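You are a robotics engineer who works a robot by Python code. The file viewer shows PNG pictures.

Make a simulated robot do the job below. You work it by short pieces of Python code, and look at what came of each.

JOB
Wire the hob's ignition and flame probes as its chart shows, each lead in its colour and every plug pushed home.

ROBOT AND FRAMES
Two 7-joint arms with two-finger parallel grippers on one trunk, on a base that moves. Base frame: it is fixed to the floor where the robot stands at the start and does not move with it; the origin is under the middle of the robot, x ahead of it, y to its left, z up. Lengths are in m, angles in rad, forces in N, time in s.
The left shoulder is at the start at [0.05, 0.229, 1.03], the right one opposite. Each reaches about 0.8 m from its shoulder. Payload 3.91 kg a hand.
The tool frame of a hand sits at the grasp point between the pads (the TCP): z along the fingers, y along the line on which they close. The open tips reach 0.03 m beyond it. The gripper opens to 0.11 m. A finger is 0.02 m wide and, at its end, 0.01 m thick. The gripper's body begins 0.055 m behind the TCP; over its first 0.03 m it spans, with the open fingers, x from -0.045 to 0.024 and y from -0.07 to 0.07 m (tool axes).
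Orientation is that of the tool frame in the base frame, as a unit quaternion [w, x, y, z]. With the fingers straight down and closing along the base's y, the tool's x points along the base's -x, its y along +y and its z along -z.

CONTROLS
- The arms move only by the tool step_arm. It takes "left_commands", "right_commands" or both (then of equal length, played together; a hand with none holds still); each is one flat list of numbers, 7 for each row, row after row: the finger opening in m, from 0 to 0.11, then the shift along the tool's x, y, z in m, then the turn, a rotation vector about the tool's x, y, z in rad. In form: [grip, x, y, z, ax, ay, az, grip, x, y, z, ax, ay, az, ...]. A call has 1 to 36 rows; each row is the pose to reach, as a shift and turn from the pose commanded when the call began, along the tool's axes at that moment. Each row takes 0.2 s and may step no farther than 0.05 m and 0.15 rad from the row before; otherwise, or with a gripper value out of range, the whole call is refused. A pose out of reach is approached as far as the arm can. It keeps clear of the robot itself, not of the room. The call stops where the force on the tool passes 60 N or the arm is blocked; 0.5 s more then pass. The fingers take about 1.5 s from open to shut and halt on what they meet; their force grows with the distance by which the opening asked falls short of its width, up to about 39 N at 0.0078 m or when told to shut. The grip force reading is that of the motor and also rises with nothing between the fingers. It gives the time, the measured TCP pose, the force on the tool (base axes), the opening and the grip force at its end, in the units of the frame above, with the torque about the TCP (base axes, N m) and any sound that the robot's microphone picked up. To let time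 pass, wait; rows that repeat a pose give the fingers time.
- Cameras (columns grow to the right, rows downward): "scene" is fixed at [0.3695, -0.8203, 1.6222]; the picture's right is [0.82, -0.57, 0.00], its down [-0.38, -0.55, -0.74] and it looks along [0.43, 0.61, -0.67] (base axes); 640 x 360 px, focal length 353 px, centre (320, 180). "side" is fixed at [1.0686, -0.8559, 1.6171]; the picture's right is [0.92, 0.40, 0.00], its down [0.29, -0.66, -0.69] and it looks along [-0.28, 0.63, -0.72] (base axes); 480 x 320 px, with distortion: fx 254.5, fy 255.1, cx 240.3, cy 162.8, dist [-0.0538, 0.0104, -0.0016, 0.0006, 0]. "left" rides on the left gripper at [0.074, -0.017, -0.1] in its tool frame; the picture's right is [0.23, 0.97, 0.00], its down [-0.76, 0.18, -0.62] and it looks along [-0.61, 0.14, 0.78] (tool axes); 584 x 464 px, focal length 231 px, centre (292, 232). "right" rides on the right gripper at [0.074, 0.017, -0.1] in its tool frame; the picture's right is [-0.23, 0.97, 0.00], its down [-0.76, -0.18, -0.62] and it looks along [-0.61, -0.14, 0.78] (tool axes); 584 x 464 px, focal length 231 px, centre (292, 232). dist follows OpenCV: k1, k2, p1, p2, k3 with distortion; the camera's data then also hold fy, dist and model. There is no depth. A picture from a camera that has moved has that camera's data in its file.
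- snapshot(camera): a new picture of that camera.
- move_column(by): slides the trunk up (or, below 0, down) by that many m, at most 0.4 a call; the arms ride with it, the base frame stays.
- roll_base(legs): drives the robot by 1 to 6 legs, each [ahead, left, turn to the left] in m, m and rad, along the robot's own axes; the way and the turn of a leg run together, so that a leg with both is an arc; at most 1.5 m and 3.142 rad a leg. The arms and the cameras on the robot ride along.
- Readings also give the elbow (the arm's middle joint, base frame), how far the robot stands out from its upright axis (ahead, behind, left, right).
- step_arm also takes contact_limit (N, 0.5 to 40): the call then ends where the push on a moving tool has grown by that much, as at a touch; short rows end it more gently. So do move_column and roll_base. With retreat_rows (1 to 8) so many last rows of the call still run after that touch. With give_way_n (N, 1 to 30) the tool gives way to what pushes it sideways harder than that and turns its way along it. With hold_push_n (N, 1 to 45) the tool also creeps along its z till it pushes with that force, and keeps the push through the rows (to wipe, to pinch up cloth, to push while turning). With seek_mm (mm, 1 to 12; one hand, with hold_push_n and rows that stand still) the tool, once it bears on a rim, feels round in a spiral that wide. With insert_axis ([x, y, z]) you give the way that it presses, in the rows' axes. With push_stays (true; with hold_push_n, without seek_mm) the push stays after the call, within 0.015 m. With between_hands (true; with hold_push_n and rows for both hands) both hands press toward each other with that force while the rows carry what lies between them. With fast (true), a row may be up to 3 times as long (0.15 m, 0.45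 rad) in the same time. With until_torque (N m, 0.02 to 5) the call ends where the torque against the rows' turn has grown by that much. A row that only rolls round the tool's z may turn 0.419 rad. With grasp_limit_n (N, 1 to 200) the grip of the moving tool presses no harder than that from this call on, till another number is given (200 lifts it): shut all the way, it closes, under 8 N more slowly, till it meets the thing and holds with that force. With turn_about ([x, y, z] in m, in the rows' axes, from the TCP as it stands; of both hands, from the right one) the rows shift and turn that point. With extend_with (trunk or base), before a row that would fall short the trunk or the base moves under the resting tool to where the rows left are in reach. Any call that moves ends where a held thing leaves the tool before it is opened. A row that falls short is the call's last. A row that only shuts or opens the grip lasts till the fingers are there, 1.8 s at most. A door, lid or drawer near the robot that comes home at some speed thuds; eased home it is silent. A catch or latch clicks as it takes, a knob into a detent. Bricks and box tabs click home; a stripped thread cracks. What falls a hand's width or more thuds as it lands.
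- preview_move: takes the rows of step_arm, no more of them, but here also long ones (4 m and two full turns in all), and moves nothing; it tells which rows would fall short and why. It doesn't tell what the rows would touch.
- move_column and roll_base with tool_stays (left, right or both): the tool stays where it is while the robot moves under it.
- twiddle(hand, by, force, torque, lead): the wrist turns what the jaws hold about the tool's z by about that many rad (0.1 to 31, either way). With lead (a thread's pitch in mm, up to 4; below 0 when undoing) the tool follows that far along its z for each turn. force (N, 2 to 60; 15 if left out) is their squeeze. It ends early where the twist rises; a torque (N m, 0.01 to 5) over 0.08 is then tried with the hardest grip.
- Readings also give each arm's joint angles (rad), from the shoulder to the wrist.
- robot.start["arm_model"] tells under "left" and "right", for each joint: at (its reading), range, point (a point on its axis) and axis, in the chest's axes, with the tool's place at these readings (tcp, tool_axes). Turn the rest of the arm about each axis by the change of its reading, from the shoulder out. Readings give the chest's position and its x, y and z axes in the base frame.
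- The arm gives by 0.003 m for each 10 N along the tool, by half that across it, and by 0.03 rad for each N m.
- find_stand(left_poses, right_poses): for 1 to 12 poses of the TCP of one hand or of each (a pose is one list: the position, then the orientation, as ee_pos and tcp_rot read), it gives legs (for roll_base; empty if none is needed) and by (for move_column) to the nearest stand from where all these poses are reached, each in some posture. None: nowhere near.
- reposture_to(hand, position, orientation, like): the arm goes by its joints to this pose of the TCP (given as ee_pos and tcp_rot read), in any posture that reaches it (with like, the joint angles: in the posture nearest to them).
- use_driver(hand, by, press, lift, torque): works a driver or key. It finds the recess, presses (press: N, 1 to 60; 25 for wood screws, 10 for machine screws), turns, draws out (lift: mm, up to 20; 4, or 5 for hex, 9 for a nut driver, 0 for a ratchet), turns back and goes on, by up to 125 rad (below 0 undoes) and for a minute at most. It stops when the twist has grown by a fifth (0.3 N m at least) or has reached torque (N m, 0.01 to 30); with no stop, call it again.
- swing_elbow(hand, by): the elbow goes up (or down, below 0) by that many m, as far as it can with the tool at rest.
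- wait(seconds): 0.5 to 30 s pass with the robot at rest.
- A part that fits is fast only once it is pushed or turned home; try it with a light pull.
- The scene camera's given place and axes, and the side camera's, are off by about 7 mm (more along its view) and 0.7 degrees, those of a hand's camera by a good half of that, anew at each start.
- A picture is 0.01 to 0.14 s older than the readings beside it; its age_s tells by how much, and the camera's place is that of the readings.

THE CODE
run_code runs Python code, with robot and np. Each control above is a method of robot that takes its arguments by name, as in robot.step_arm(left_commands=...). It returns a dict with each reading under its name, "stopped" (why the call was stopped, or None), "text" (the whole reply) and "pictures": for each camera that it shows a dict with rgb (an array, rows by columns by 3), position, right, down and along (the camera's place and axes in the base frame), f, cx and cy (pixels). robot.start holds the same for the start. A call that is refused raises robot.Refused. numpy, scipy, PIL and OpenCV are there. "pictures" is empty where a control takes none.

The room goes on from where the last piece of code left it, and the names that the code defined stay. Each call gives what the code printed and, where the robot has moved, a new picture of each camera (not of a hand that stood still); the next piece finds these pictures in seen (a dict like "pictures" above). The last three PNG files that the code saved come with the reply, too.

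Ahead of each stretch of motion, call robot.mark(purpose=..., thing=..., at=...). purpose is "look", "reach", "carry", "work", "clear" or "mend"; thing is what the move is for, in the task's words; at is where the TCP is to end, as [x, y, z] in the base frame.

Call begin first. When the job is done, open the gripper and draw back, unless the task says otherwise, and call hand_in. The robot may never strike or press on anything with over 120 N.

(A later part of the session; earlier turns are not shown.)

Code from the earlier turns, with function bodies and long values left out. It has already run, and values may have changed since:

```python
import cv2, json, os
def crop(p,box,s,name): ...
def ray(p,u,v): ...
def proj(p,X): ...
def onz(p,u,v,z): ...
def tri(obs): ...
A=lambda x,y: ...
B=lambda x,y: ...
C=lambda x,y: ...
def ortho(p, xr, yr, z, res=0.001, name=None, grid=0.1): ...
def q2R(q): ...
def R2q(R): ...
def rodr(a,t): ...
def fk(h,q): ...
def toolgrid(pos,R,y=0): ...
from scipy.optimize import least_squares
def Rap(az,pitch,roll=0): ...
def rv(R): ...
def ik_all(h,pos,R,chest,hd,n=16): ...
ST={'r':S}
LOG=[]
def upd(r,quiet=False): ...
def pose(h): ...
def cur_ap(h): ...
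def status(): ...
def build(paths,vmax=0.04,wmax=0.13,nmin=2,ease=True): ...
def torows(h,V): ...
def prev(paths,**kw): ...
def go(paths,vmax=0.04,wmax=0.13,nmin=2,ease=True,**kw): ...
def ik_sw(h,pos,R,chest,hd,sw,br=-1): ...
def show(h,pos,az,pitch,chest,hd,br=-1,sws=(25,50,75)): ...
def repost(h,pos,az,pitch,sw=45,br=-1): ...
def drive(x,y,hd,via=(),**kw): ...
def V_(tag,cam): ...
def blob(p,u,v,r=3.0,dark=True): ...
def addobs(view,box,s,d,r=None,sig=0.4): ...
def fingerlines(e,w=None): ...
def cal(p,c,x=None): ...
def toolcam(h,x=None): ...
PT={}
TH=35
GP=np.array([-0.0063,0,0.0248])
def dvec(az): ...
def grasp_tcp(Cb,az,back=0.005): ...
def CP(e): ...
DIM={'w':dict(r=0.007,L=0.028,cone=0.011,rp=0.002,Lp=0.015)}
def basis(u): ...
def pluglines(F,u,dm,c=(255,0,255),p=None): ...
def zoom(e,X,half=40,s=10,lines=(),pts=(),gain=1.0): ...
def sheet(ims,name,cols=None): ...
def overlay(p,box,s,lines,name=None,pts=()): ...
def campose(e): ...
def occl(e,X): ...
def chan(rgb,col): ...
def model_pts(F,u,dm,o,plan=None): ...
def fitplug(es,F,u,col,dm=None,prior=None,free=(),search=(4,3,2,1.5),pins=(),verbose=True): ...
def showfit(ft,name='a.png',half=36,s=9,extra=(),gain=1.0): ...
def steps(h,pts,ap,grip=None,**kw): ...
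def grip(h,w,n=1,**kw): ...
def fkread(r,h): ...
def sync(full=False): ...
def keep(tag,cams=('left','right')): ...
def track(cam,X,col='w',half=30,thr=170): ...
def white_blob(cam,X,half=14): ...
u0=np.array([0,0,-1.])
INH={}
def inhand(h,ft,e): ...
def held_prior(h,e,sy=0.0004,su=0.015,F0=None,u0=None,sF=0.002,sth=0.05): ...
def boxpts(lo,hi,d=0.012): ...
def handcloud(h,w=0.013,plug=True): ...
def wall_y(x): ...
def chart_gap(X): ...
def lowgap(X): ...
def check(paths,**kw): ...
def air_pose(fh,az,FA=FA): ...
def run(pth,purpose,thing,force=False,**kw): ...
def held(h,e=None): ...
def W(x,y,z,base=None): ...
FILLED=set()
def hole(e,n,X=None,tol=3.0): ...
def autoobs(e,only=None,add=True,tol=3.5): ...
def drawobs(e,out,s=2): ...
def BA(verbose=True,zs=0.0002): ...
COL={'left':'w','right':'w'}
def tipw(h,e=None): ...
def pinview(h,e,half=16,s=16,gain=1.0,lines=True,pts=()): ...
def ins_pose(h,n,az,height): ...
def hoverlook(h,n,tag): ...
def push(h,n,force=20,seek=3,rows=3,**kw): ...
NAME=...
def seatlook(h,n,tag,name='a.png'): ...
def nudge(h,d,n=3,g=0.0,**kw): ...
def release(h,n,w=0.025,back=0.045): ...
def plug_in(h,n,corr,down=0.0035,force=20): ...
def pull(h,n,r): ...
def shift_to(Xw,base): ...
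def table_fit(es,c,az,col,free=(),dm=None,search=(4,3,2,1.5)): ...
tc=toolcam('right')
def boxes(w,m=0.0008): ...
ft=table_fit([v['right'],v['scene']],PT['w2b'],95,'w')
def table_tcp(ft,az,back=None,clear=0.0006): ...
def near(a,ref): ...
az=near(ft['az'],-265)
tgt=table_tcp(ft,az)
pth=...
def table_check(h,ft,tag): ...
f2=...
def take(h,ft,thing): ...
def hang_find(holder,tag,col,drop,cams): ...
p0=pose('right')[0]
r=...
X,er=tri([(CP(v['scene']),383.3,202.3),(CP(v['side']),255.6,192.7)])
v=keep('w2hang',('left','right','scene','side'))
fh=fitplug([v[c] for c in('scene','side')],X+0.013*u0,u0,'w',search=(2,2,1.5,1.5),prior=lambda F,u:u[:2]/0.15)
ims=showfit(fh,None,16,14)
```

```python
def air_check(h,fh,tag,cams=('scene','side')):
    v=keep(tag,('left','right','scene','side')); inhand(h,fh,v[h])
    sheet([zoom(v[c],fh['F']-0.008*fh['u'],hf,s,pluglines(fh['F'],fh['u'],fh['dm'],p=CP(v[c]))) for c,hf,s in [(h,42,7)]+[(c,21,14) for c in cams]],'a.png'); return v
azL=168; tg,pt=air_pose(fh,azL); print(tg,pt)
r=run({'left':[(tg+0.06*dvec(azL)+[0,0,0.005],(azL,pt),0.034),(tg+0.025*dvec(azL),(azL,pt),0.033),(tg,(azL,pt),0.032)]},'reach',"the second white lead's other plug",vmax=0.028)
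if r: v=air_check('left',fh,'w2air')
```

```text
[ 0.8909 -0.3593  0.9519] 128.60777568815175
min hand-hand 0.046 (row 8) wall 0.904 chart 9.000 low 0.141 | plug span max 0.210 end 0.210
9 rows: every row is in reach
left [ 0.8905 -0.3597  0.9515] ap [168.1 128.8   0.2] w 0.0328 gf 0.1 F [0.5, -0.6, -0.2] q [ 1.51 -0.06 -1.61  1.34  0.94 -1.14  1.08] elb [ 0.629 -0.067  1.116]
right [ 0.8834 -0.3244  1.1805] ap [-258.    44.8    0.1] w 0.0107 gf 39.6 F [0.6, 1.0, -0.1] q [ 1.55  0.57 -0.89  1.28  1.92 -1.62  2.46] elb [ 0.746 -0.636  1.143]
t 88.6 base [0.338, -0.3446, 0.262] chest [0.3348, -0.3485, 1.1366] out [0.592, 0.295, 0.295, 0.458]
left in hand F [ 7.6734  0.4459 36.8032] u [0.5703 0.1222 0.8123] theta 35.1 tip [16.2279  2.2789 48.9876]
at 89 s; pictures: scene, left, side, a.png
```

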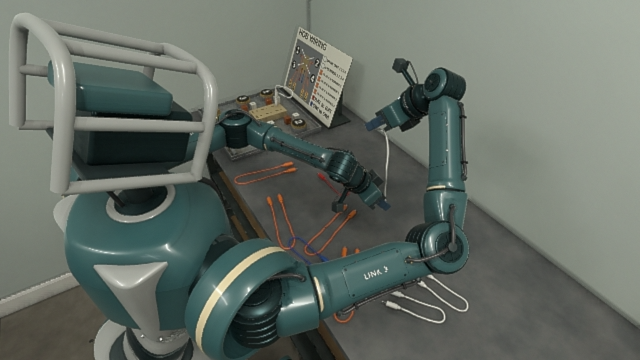

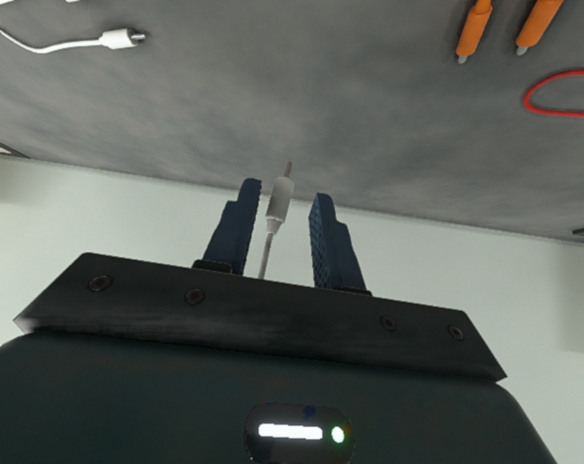

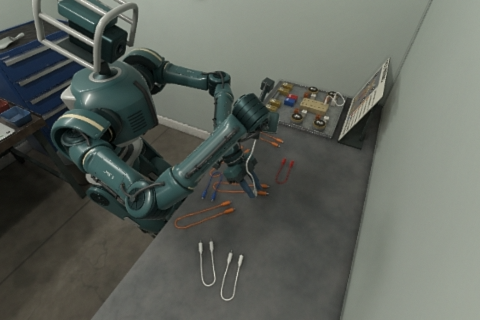

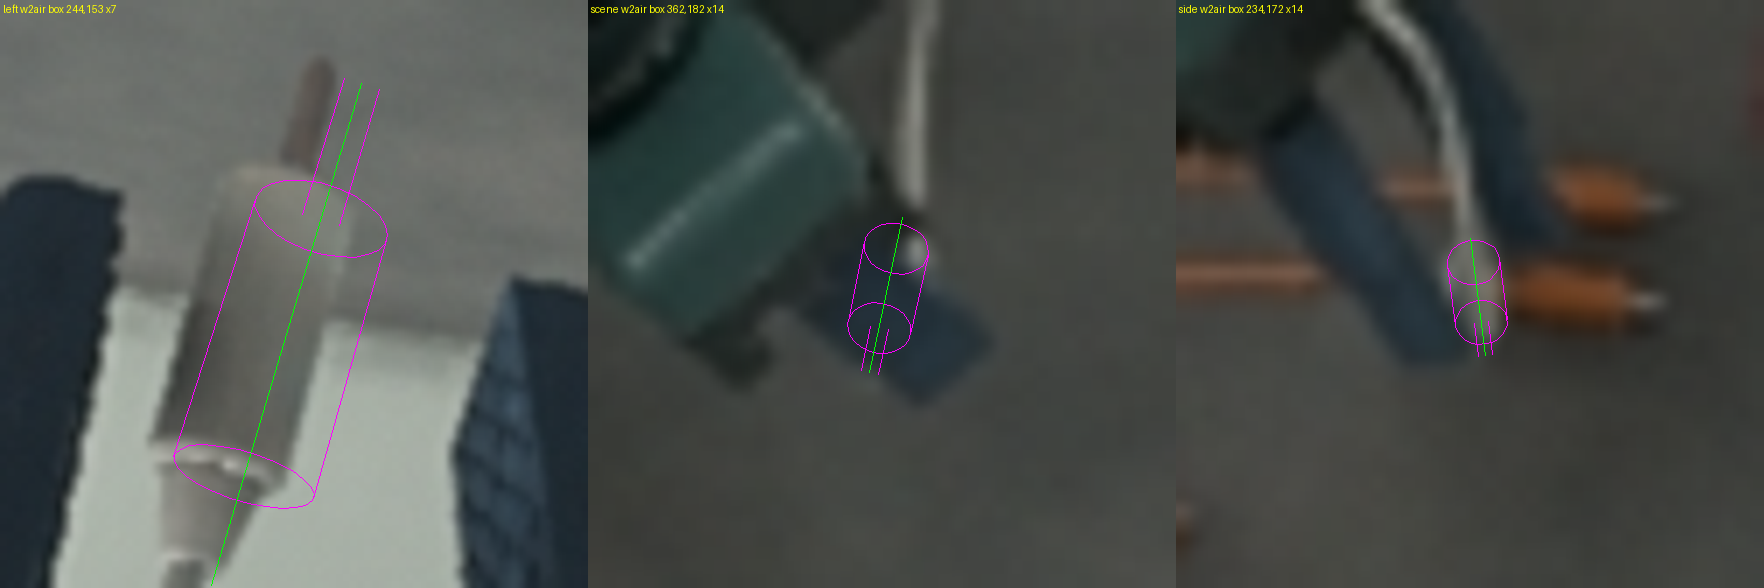

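```python
take('left',fh,"the second white lead's other plug")
INH['left']=(INH['left'][0]+0.0013*INH['left'][1],INH['left'][1])
VA=keep('w2air2',('left','right','scene','side'))
CARRY={'left':((0.63,0.125,1.01),178),'right':((0.60,-0.045,1.04),-133)}
def carry_pose(h,ref):
    (x,y,z),a=CARRY[h]; hd=np.degrees(ST['r']['robot x, y, heading'][2]); u=INH[h][1]
    return W(x,y,z),(near(a+hd,ref),90+np.degrees(np.arctan2(u[0],u[2])))
cl=carry_pose('left',170); cr=carry_pose('right',-130); print(cl,cr)
pth={'left':[([0.895,-0.30,0.965],(176,126),0),([0.905,-0.19,0.99],(186,125),0),(*cl,0)],'right':[([0.895,-0.36,1.15],(-215,68),0),([0.92,-0.33,1.09],(-160,105),0),(*cr,0)]}
print(check(pth)[:,[0,4]].T); prev(pth)
```

```text
grip 0.0109 38.9 [-0.4, -0.6, 0.3] INH (array([0.0078, 0.    , 0.0369]), array([0.5746, 0.    , 0.8184]))
(array([ 0.9141, -0.0607,  1.01  ]), (np.float64(193.01149423242757), np.float64(125.07239386566252))) (array([ 0.9292, -0.2327,  1.04  ]), (np.float64(-117.98850576757243), np.float64(125.06960737871646)))
min hand-hand 0.030 (row 7) wall 0.684 chart 9.000 low 0.124 | plug span max 0.208 end 0.162
[[0.0443 0.0418 0.0377 0.0333 0.0302 0.0319 0.033  0.03   0.0353 0.0341 0.0382 0.042  0.0343 0.0331 0.0427 0.0467 0.0532 0.0614 0.0609 0.0623 0.0683
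  0.0755 0.0811 0.0841]
 [0.2082 0.2033 0.1972 0.1922 0.1881 0.1847 0.1819 0.1791 0.1763 0.1735 0.1709 0.1685 0.1664 0.1649 0.1641 0.1643 0.1655 0.166  0.1654 0.1642 0.1629
  0.1619 0.1618 0.1619]]
24 rows: every row is in reach
at 89 s; pictures: scene, left, side
```

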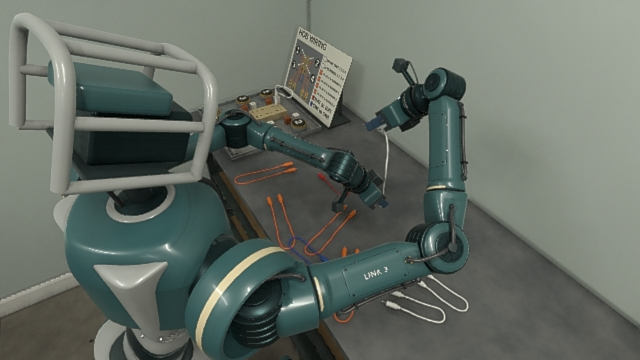

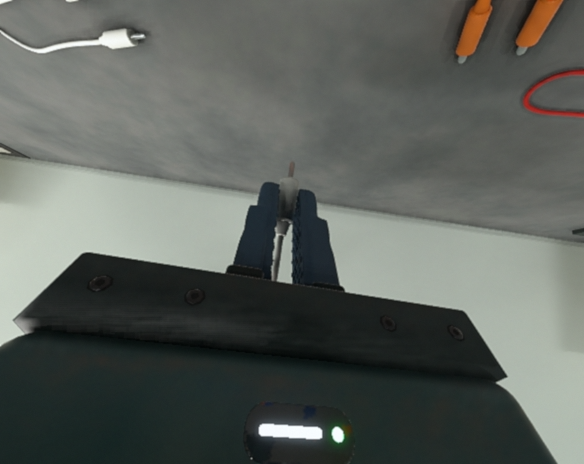

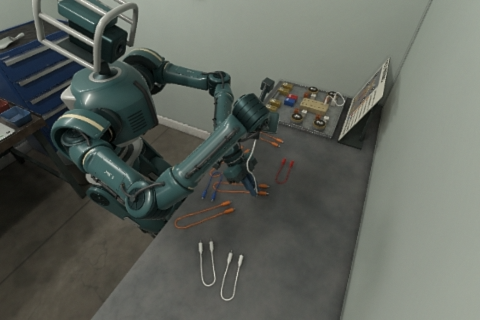

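```python
r=run(pth,'carry','the second white lead')
VC=keep('w2carry',('left','right','scene','side'))
HOB=(0.368,0.165,15)
robot.mark(purpose='carry',thing='the second white lead',at=list(map(float,W(*CARRY['left'][0],HOB))))
r=drive(*HOB); status()
v=keep('w2board',('left','right','scene','side'))
for c in('left','right'): autoobs(v[c])
def pinsheet(vs,name='a.png'):
    sheet([im for vv in vs for im in (pinview('left',vv['left'],20,12),pinview('left',vv['right'],15,16),pinview('right',vv['right'],20,12))],name,3)
pinsheet([VC,v])
```

```text
min hand-hand 0.030 (row 7) wall 0.684 chart 9.000 low 0.124 | plug span max 0.208 end 0.162
24 rows: every row is in reach
left [ 0.9156 -0.0604  1.0104] ap [192.9 125.3   0.1] w 0.0109 gf 40.0 F [0.0, -0.1, -0.4] q [ 1.6   0.5  -1.52  1.43  1.1  -1.26  0.96] elb [0.562 0.086 1.148]
right [ 0.9314 -0.2317  1.0389] ap [-117.8  124.9    0.1] w 0.0107 gf 39.0 F [0.2, 0.4, -0.7] q [ 1.64  0.46 -1.48  1.38  1.54 -1.09  0.11] elb [ 0.75  -0.596  1.158]
t 94.7 base [0.338, -0.3446, 0.262] chest [0.3349, -0.3484, 1.1369] out [0.661, 0.295, 0.423, 0.414]
drove [[0.161, 0.484, -0.0]] -> [0.3661, 0.1685, 0.27] in 4.8 s
left [0.9412 0.4515 1.0118] ap [192.9 125.3   0.1] w 0.0109 gf 39.0 F [0.2, 0.5, 0.1] q [ 1.6   0.5  -1.52  1.43  1.1  -1.26  0.96] elb [0.588 0.599 1.145]
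right [0.9578 0.2803 1.0394] ap [-118.   124.7    0.1] w 0.0107 gf 39.0 F [0.8, 0.5, 0.4] q [ 1.64  0.46 -1.48  1.38  1.54 -1.09  0.12] elb [ 0.778 -0.084  1.157]
t 99.5 base [0.3661, 0.1685, 0.27] chest [0.3615, 0.1646, 1.1359] out [0.661, 0.295, 0.422, 0.414]
left w2board {'E2': ([-0.4, 0.4], 112), 'E3': ([-0.5, 0.2], 126), 'T1': ([-0.4, 0.5], 59), 'S2': ([-0.5, 0.2], 90), 'S3': ([-0.5, 0.4], 76)}
right w2board {'E2': ([-0.2, -0.3], 161), 'E3': ([0.1, -0.5], 139), 'T1': ([0.2, -0.3], 59), 'T2': ([-0.2, -0.2], 92), 'T3': ([0.0, -0.2], 74), 'S2': ([-0.1, -0.4], 112), 'S3': ([0.0, -0.4], 89), 'S4': ([-0.1, -0.3], 86), 'SB': ([0.1, -0.3], 112), 'SS': ([0.0, -0.3], 110), 'BAT': ([0.2, -0.2], 98), 'A': ([0.3, -0.2], 73), 'B': ([0.3, -0.2], 76)}
at 100 s; pictures: scene, right, left, side, a.png
```

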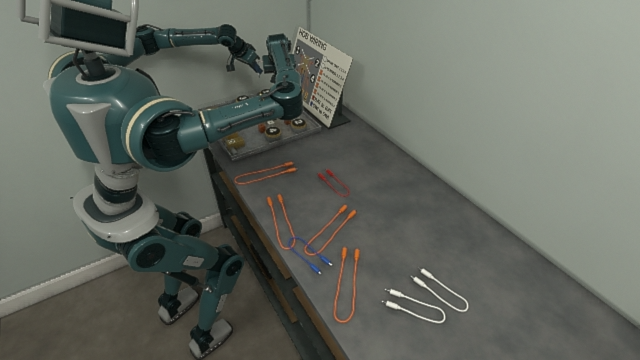

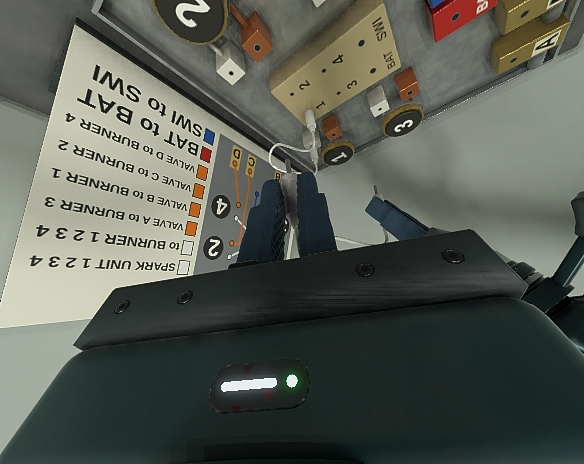

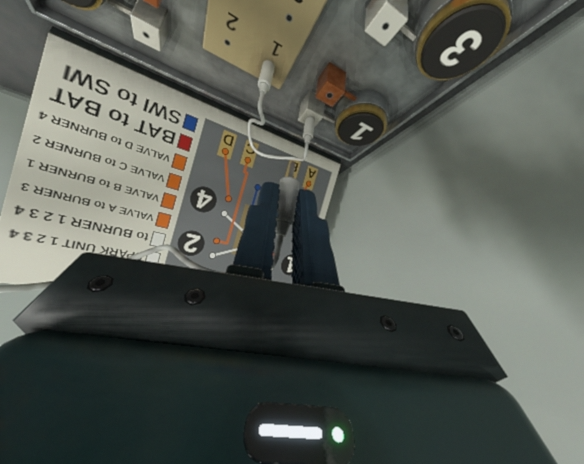

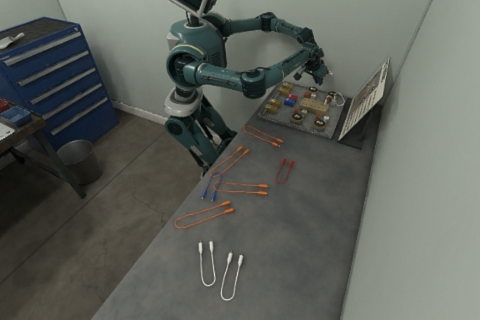

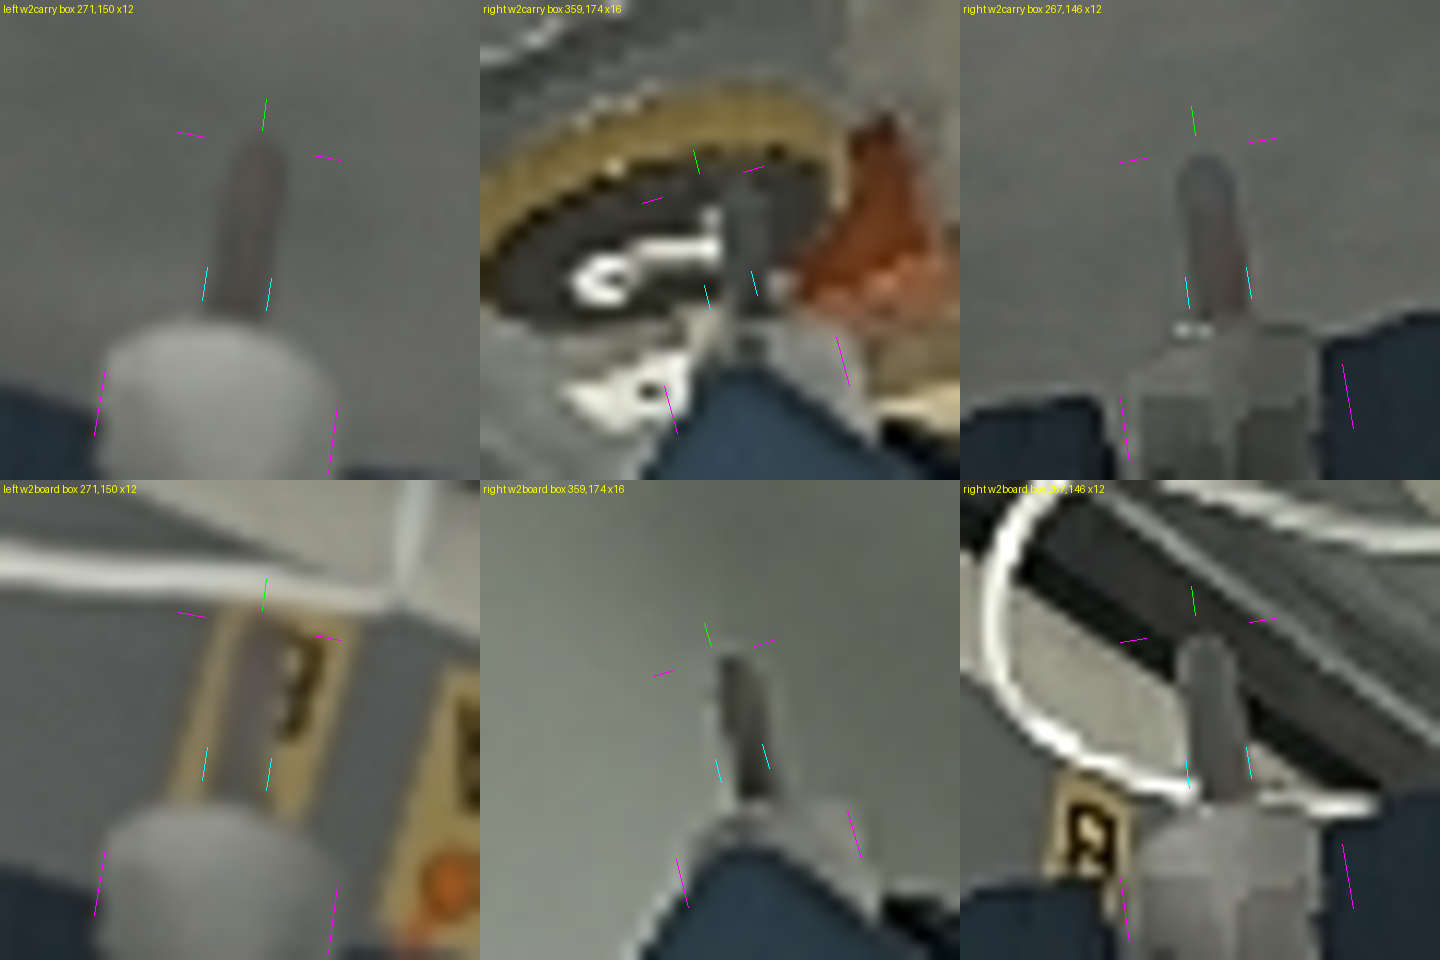

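```python
def pinbox(h,e,half):
    F,u=held(h,e); uv=proj(CP(e),F+0.6*DIM[COL[h]]['Lp']*u); return int(uv[0])-half,int(uv[1])-half
def refine_inh(h,tips,axis=(),sF=0.002,sth=0.04):
    F0,u0=INH[h]; th0=np.arctan2(u0[0],u0[2]); Lp=DIM[COL[h]]['Lp']
    def un(z):
        u=np.array([np.sin(th0+z[3]),0,np.cos(th0+z[3])]); return F0+z[:3],u
    def f(z):
        F,u=un(z); r=[z[0]/sF,z[1]/0.0003,z[2]/sF,z[3]/sth]
        for e,uv in tips:
            p,R,_=e['hands'][h]; r+=list((proj(CP(e),p+R@(F+Lp*u))-uv)/(0.3 if e['cam']==h else 0.55))
        for e,uv in axis:
            p,R,_=e['hands'][h]; a,b=proj(CP(e),np.array([p+R@F,p+R@(F+Lp*u)])); n=np.array([b[1]-a[1],a[0]-b[0]]); r.append((np.array(uv)-a)@n/np.linalg.norm(n)/0.55)
        return r
    s=least_squares(f,np.zeros(4),x_scale=[1e-3]*3+[0.02]); INH[h]=un(s.x); F,u=INH[h]
    print(h,'shift mm',np.round(s.x[:3]*1000,2),'deg %.1f'%np.degrees(s.x[3]),'tip',np.round((F+Lp*u)*1000,1),'res',np.round(s.fun[4:],1))
refine_inh('left',[(VC['left'],(271+263/12,150+134/12)),(v['right'],(359+249/16,174+173/16)),(VC['right'],(359+251/16,174+178/16))],[(v['right'],(359+277/16,174+317/16))])
refine_inh('right',[(VC['right'],(267+240/12,146+153/12))],sF=0.0005,sth=0.015)
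pL,aL=ins_pose('left','S2',178,0.006); print(pL,aL)
pth={'left':[(pL+[-0.015,0.005,0.055],(182,aL[1]),0),(pL,aL,0)],'right':[([0.985,0.235,0.975],(-122,125),0),([0.995,0.225,0.925],(-125,125),0)]}
r=run(pth,'carry',"the second white lead to socket 2 of the spark unit",vmax=0.025)
if r: v=hoverlook('left','S2','S2hover')
```

```text
left shift mm [ 0.7  -0.04 -0.72] deg 1.7 tip [18.2 -0.  49.3] res [ 0.1  0.1  0.2 -0.1 -1.3  0.1  0.9]
right shift mm [-0.11  0.06 -0.02] deg -0.1 tip [12.7  0.1 51.7] res [-0.2 -0.1]
[0.9954 0.3916 0.8806] (178, np.float64(126.81295880838753))
min hand-hand 0.078 (row 4) wall 0.175 chart 0.147 low 0.007 | plug span max 0.160 end 0.156
9 rows: every row is in reach
left [0.997  0.3918 0.8808] ap [178.  127.    0.1] w 0.0109 gf 39.5 F [0.3, -0.1, -0.2] q [ 1.39  0.27 -1.6   1.1   1.04 -0.9   0.71] elb [0.623 0.538 1.076]
right [0.9953 0.2241 0.9239] ap [-124.9  125.1   -0.1] w 0.0107 gf 38.8 F [0.8, 0.3, 0.2] q [ 1.47  0.57 -1.57  1.37  1.42 -0.89  0.13] elb [ 0.77  -0.117  1.104]
t 101.8 base [0.366, 0.1687, 0.27] chest [0.3632, 0.1654, 1.1317] out [0.7, 0.295, 0.357, 0.442]
left S2hover {'E2': ([1.0, 0.1], 68), 'T1': ([0.9, 0.4], 43), 'T2': ([1.0, 0.2], 61), 'S2': ([1.0, 0.0], 60), 'S3': ([0.8, 0.2], 79), 'S4': ([0.8, 0.2], 102)}
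   left tip minus hole (mm) [0.29 0.09 6.53]
right S2hover {'E2': ([-0.1, -0.5], 107), 'E3': ([0.0, -1.2], 96), 'E4': ([0.1, -0.6], 148), 'T1': ([0.0, -0.7], 29), 'T2': ([0.0, -0.4], 74), 'T3': ([0.0, -1.1], 40), 'T4': ([0.3, -0.6], 91), 'S2': ([-0.1, -0.7], 54), 'S3': ([-0.2, -1.0], 75), 'S4': ([-0.1, -0.7], 91), 'SB': ([0.1, -1.0], 103), 'SS': ([0.1, -0.8], 114)}
   right tip minus hole (mm) [1.39 0.79 6.53]
  model: tip minus hole [1.29 0.09 6.53] axis [ 0.0022 -0.0015 -1.    ]
at 102 s; pictures: scene, right, left, side, a.png
```

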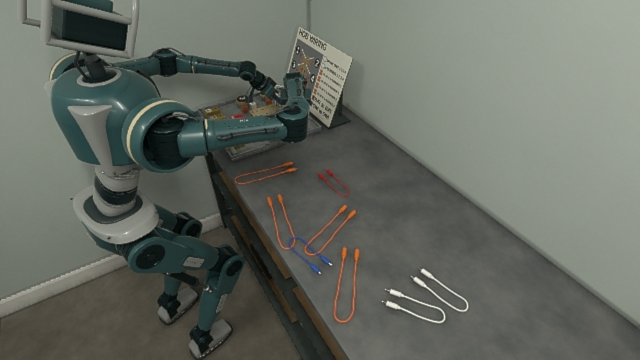

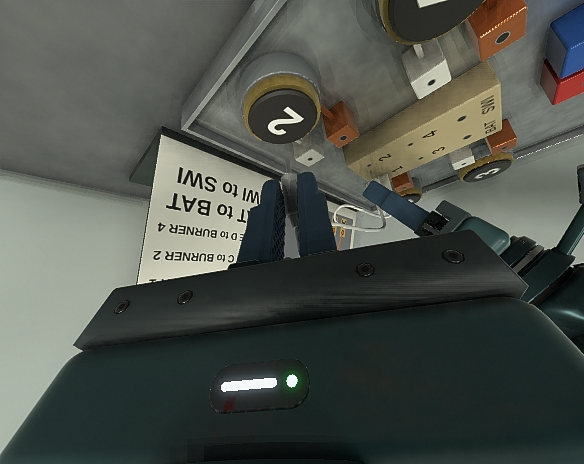

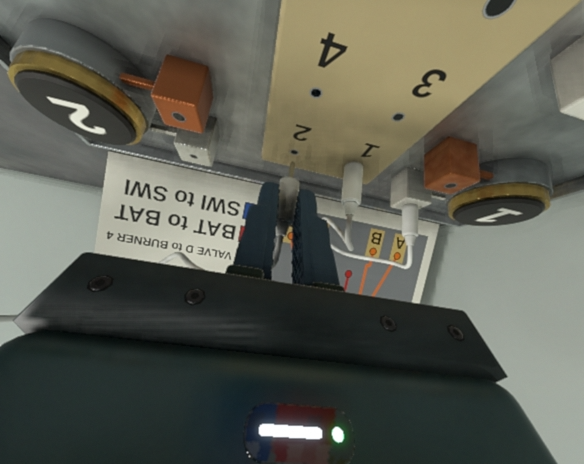

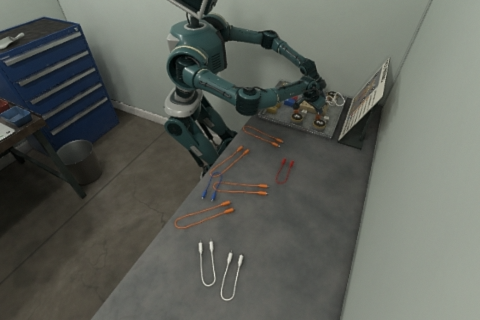

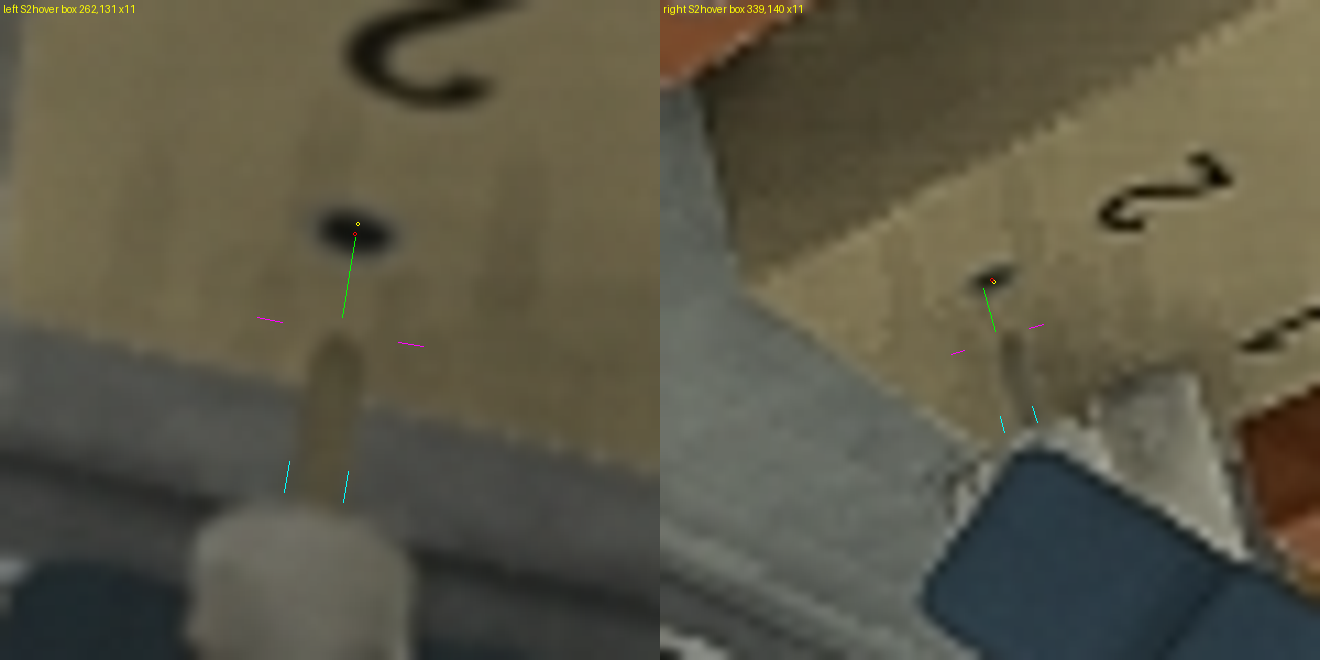

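```python
ok=plug_in('left','S2',[-0.3,0.0])
if ok:
    FILLED.add('S2'); v=seatlook('left','S2','S2in','b.png')
    b=release('left','S2'); aL=cur_ap('left'); pR,aR=ins_pose('right','E2',-140,0.006)
    r=run({'right':[(None,None,0),(pR+[-0.012,-0.03,0.035],(-136,125),0),(pR,aR,0)],'left':[(b,aL,0.025),([0.965,0.43,1.01],(185,116),0.03),([0.965,0.45,1.04],(187,112),0.03)]},'carry',"the second white lead to burner 2's electrode",vmax=0.028)
    if r: v=hoverlook('right','E2','E2hover')
```

```text
STOPPED: stopped in row 3 (left hand): it sank and bears again, or is held from two sides; the commanded pose is now the measured one
time: 115.1
left_ee_pos: [0.995, 0.3909, 0.8581]
left_contact_force: [-4.4, 0.3, 3.6]
left_mean force: [-1.24, -0.2, 7.08]
left_ft_torque: [0.03, 0.14, -0.01]
left_gripper_width: 0.0109
left_grip_force: 39.3
left joints allow a turn about the tool's z of: [3.84, -3.142]
the left tool went since the first touch: [-0.0012, 0.0008, -0.0062]
heard: snap
stops so far: 1
stopped in row 3 (left hand): it sank and bears again, or is held from two sides; the commanded pose is now the measured one
face minus socket (mm) [ 0.87 -0.67 -0.77]
nudge [np.float64(-0.000528), np.float64(3.6e-05), 0.002681818181818182] F [-0.6, -1.9, -2.2] mean [-1.64, -2.16, -2.04] pos [0.9951, 0.391, 0.8582] []
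pull -2.04 rise 0.0001 HOLDS
opened 0.0249 [-0.7, 0.3, 0.8]
min hand-hand 0.081 (row 4) wall 0.166 chart 0.111 low 0.006 | plug span max 0.213 end 0.213
10 rows: every row is in reach
left [0.9644 0.4495 1.0394] ap [187.  112.1  -0. ] w 0.0297 gf 0.1 F [-0.4, 0.5, 0.5] q [ 1.64  0.31 -1.4   1.02  1.32 -1.44  0.56] elb [0.619 0.551 1.158]
right [1.027  0.3059 0.8782] ap [-140.   125.1    0.2] w 0.0107 gf 38.9 F [-0.4, -0.1, -0.2] q [ 1.4   0.21 -1.61  0.97  1.23 -0.85  0.44] elb [ 0.774 -0.009  1.084]
t 119.1 base [0.366, 0.1687, 0.27] chest [0.3617, 0.1645, 1.1343] out [0.708, 0.295, 0.373, 0.339]
right E2hover {'E2': ([-0.6, -0.3], 136), 'T1': ([0.0, -0.4], 40), 'T2': ([-0.4, -0.2], 93), 'S3': ([-0.2, -0.5], 103), 'S4': ([-0.3, -0.3], 83)}
   right tip minus hole (mm) [0.65 0.07 4.95]
left E2hover {'E3': ([-0.2, 0.4], 127), 'T1': ([-0.1, 0.7], 61), 'T2': ([-0.3, 0.8], 73), 'S3': ([-0.2, 0.5], 81), 'S4': ([-0.3, 0.5], 71)}
  model: tip minus hole [ 0.05 -0.23  4.95] axis [ 0.0019 -0.0011 -1.    ]
at 119 s; pictures: scene, right, left, side, b.png, a.png
```

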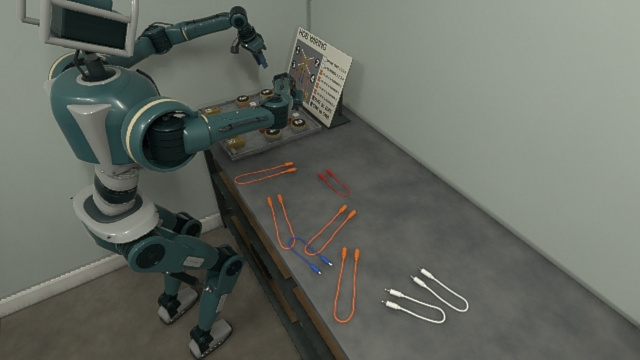

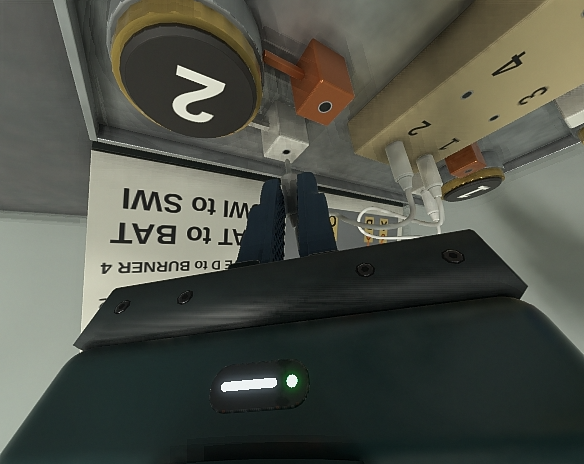

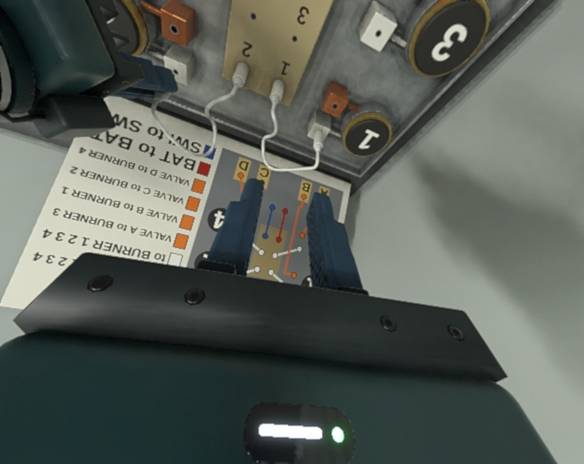

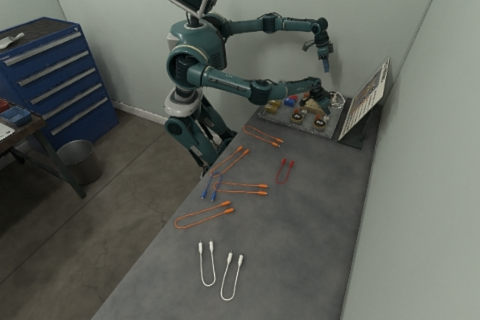

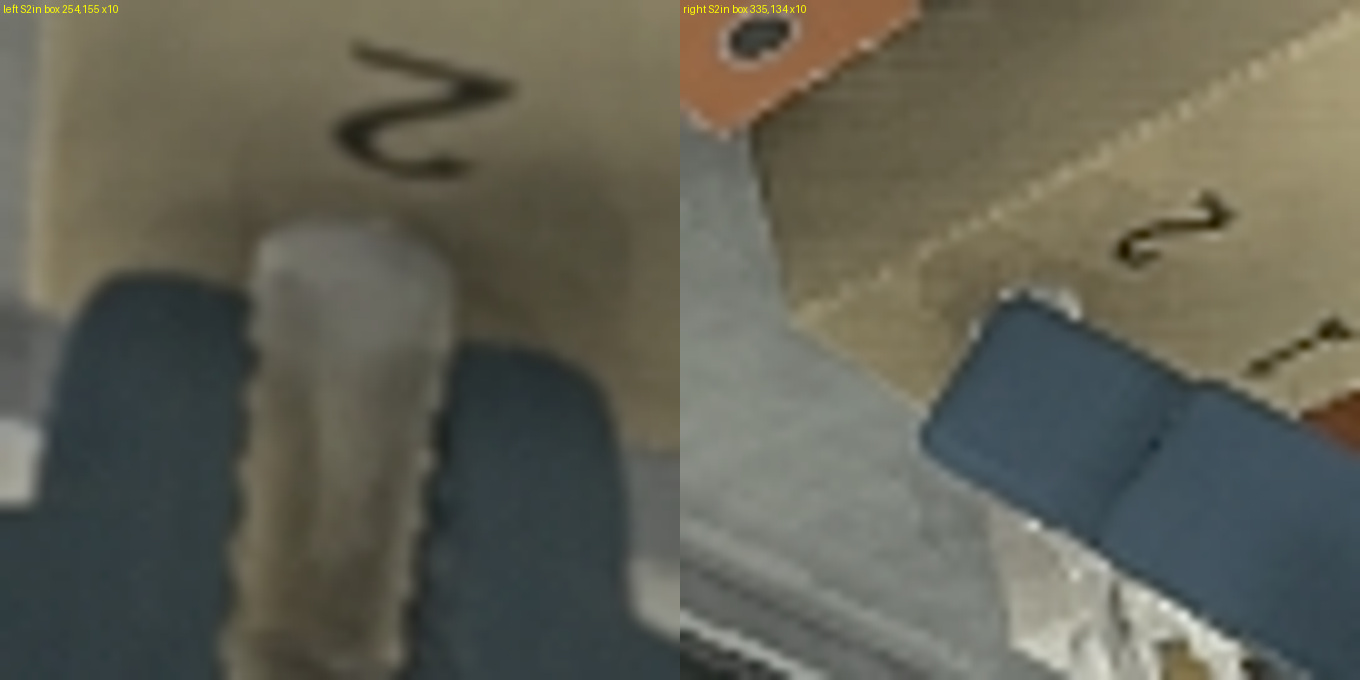

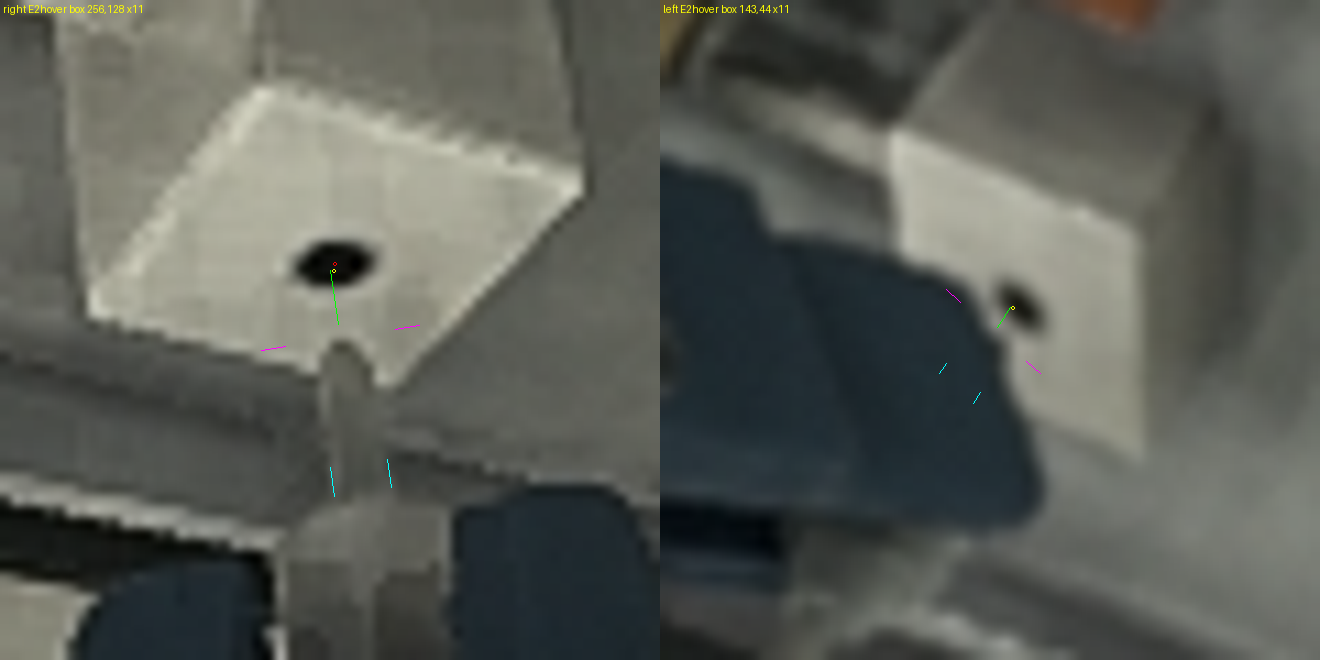

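```python
def plug_in(h,n,corr,down=0.0035,force=20,rows=11):
    robot.mark(purpose='carry',thing='plug to socket '+NAME[n],at=list(map(float,pose(h)[0]+[corr[0]/1000,corr[1]/1000,-down])))
    if np.hypot(*corr[:2])>0.45:
        l=pose(h)[1].T@np.array([corr[0]/1000,corr[1]/1000,-down]); upd(robot.step_arm(**{h+'_commands':[0,*map(float,l),0,0,0]})); sync()
    r=push(h,n,force,seek=0,rows=rows); snap='snap' in r['text'] or 'click' in r['text']; dz=held(h)[0][2]-PT[n][2]
    if not snap or dz>0.002: print('NOT SURE: snap',snap,'gap',dz); return False
    return pull(h,n,r)
ok=plug_in('right','E2',[-0.3,0.1]); v=seatlook('right','E2','E2in','b.png')
```

```text
time: 121.4
right_ee_pos: [1.0279, 0.3062, 0.8595]
right_contact_force: [-4.0, -4.5, 19.5]
right_mean force: [-2.33, -2.8, 9.93]
right_ft_torque: [0.06, -0.05, -0.07]
right_gripper_width: 0.0107
right_grip_force: 39.3
right joints allow a turn about the tool's z of: [3.316, -3.491]
heard: snap
stops so far: 1
face minus socket (mm) [-0.26  0.49  0.45]
nudge [np.float64(-0.00048), np.float64(-0.00054), 0.0045] F [-3.5, -3.3, 12.5] mean [-3.39, -3.73, 13.06] pos [1.0281, 0.3063, 0.8596] []
nudge [0, 0, 0.006936363636363637] F [-1.0, -0.6, 2.3] mean [-0.76, -0.58, 3.16] pos [1.0283, 0.3065, 0.8598] []
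pull 3.16 rise 0.0003 CHECK
at 123 s; pictures: scene, right, side, b.png
```

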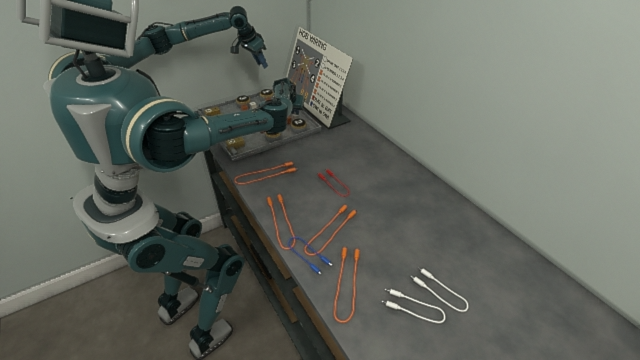

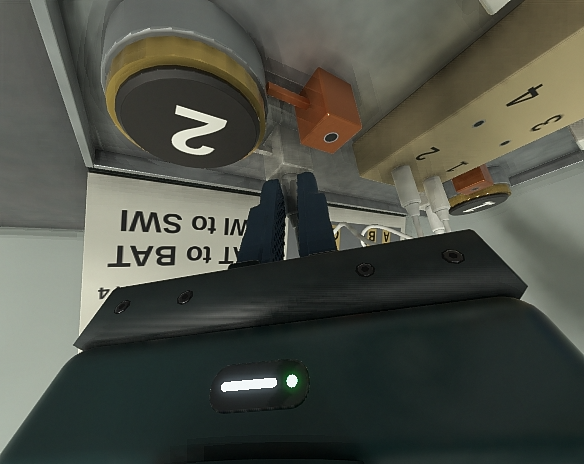

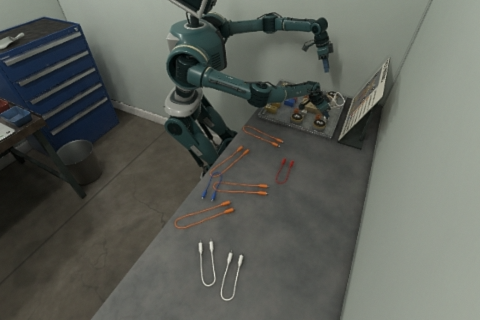

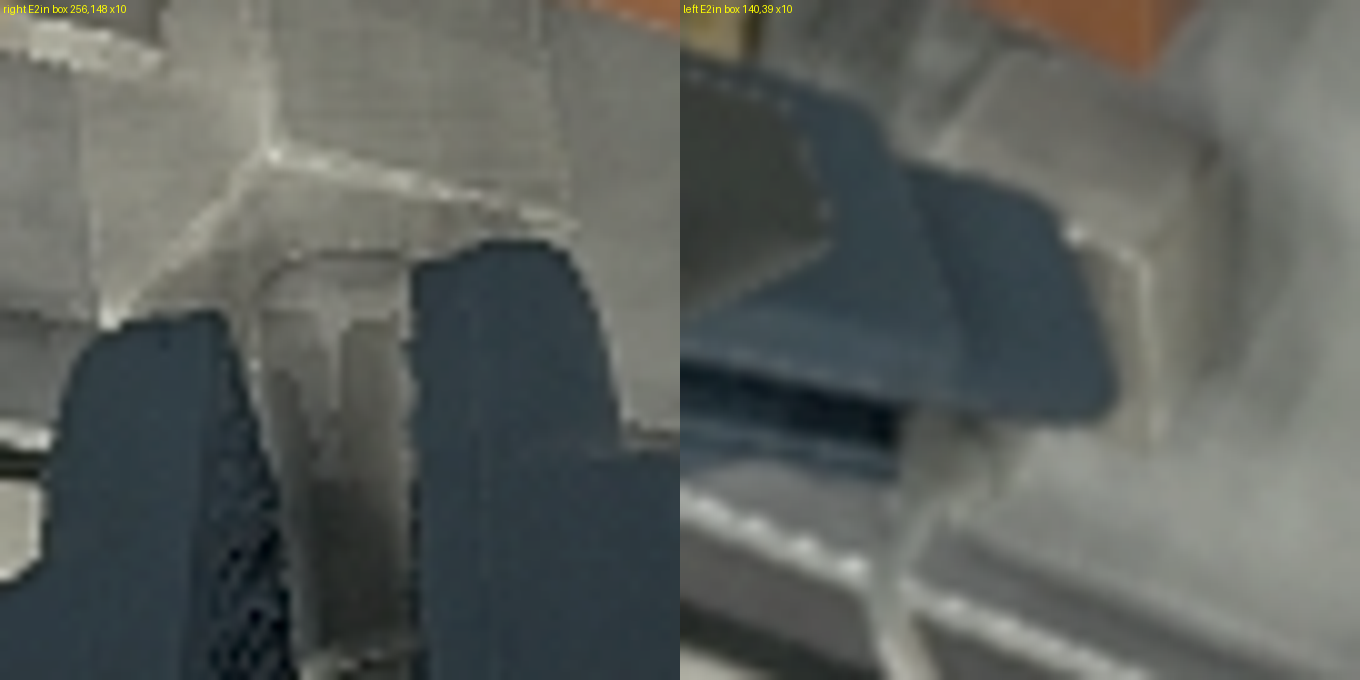

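```python
def pull(h,n,r,k=2300.):
    F=np.array(r[h+'_contact_force']); z0=r[h+'_ee_pos'][2]; Fz=F[2]
    robot.mark(purpose='work',thing='light pull on the plug in socket '+NAME[n],at=list(map(float,pose(h)[0])))
    for it in range(3):
        up=float((Fz+2.3)/k); r=nudge(h,[0,0,up],3 if Fz>8 else 4)
        F2=r[h+'_contact_force'][2]*0.5+r[h+'_mean force'][2]*0.5; rise=r[h+'_ee_pos'][2]-z0
        if up>0.003: k=float(np.clip((Fz-F2)/up,1200,3000))
        Fz=F2
        if Fz<-1.2 or rise>0.0015: break
    ok=Fz<-1.0 and rise<0.0015; print('pull %.1f'%Fz,'rise',round(rise,4),'k',round(k),'HOLDS' if ok else 'CHECK'); return ok
ok=pull('right','E2',ST['r']|{'right_ee_pos':LOG[-1]['right_ee_pos'],'right_contact_force':[0,0,3.0]},k=1500.)
```

```text
nudge [0, 0, 0.003533333333333333] F [0.5, -0.2, -1.7] mean [0.17, 0.3, -1.39] pos [1.0281, 0.3053, 0.8589] []
pull -1.5 rise -0.0009 k 1286 HOLDS
at 124 s; pictures: scene, side
```

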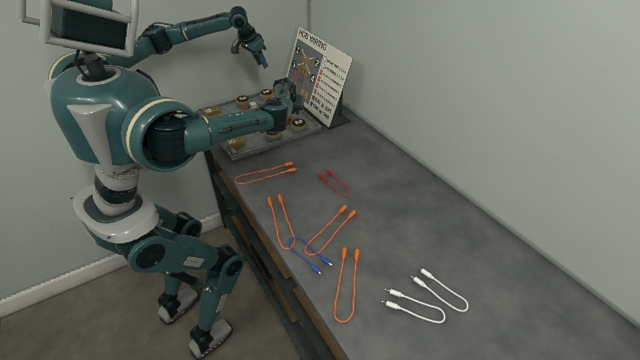

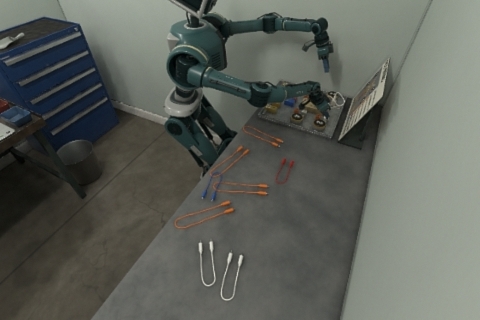

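```python
FILLED.add('E2'); BA(False)
for k in 'orb': DIM[k]=dict(r=0.007,L=0.029,cone=0.010,c0=0.0058,c1=0.003,rp=0.003,Lp=0.011)
e1=V_('w2down','right'); e2=V_('w1down','left'); e3=V_('w1air2','right'); e4=V_('w1pre','right')
fo=table_fit([e1,e2,e4],PT['o3a'],17,'o',free=('r','c0','c1','L')); ims=showfit(fo,None,36,6)
fr=table_fit([e2,e3,V_('w1pre','left')],PT['rb'],90,'r',free=('r','c0','c1','L')); ims+=showfit(fr,None,36,6)
fb=table_fit([e1,e2,V_('w1pre','left')],PT['ba'],-82,'b',free=('r','c0','c1','L')); ims+=showfit(fb,None,36,6)
sheet(ims,'a.png',3)
```

```text
fit F [ 0.9032 -0.211   0.7863] u [0.9485 0.3167 0.0033] n [40, 40, 40] rms 0.22 sd mm [0.08 0.09 0.08] deg [0.4 0.3] {'r': np.float64(0.006), 'c0': np.float64(0.00629), 'c1': np.float64(0.00293), 'L': np.float64(0.02171)}
az 18.462566114347432
fit F [ 0.9233 -0.0282  0.7875] u [-0.0202  0.9998  0.0012] n [37, 39, 29] rms 0.44 sd mm [0.21 0.09 0.28] deg [0.4 0.5] {'r': np.float64(0.00577), 'c0': np.float64(0.00262), 'c1': np.float64(0.00148), 'L': np.float64(0.0352)}
az 91.15556758050157
fit F [ 0.7268 -0.3619  0.7849] u [ 0.2059 -0.9786 -0.002 ] n [33, 31, 37] rms 0.47 sd mm [0.25 0.21 0.14] deg [0.8 0.5] {'r': np.float64(0.006), 'c0': np.float64(0.00331), 'c1': np.float64(0.00122), 'L': np.float64(0.0376)}
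az -78.11648602100313
at 124 s; pictures: a.png
```

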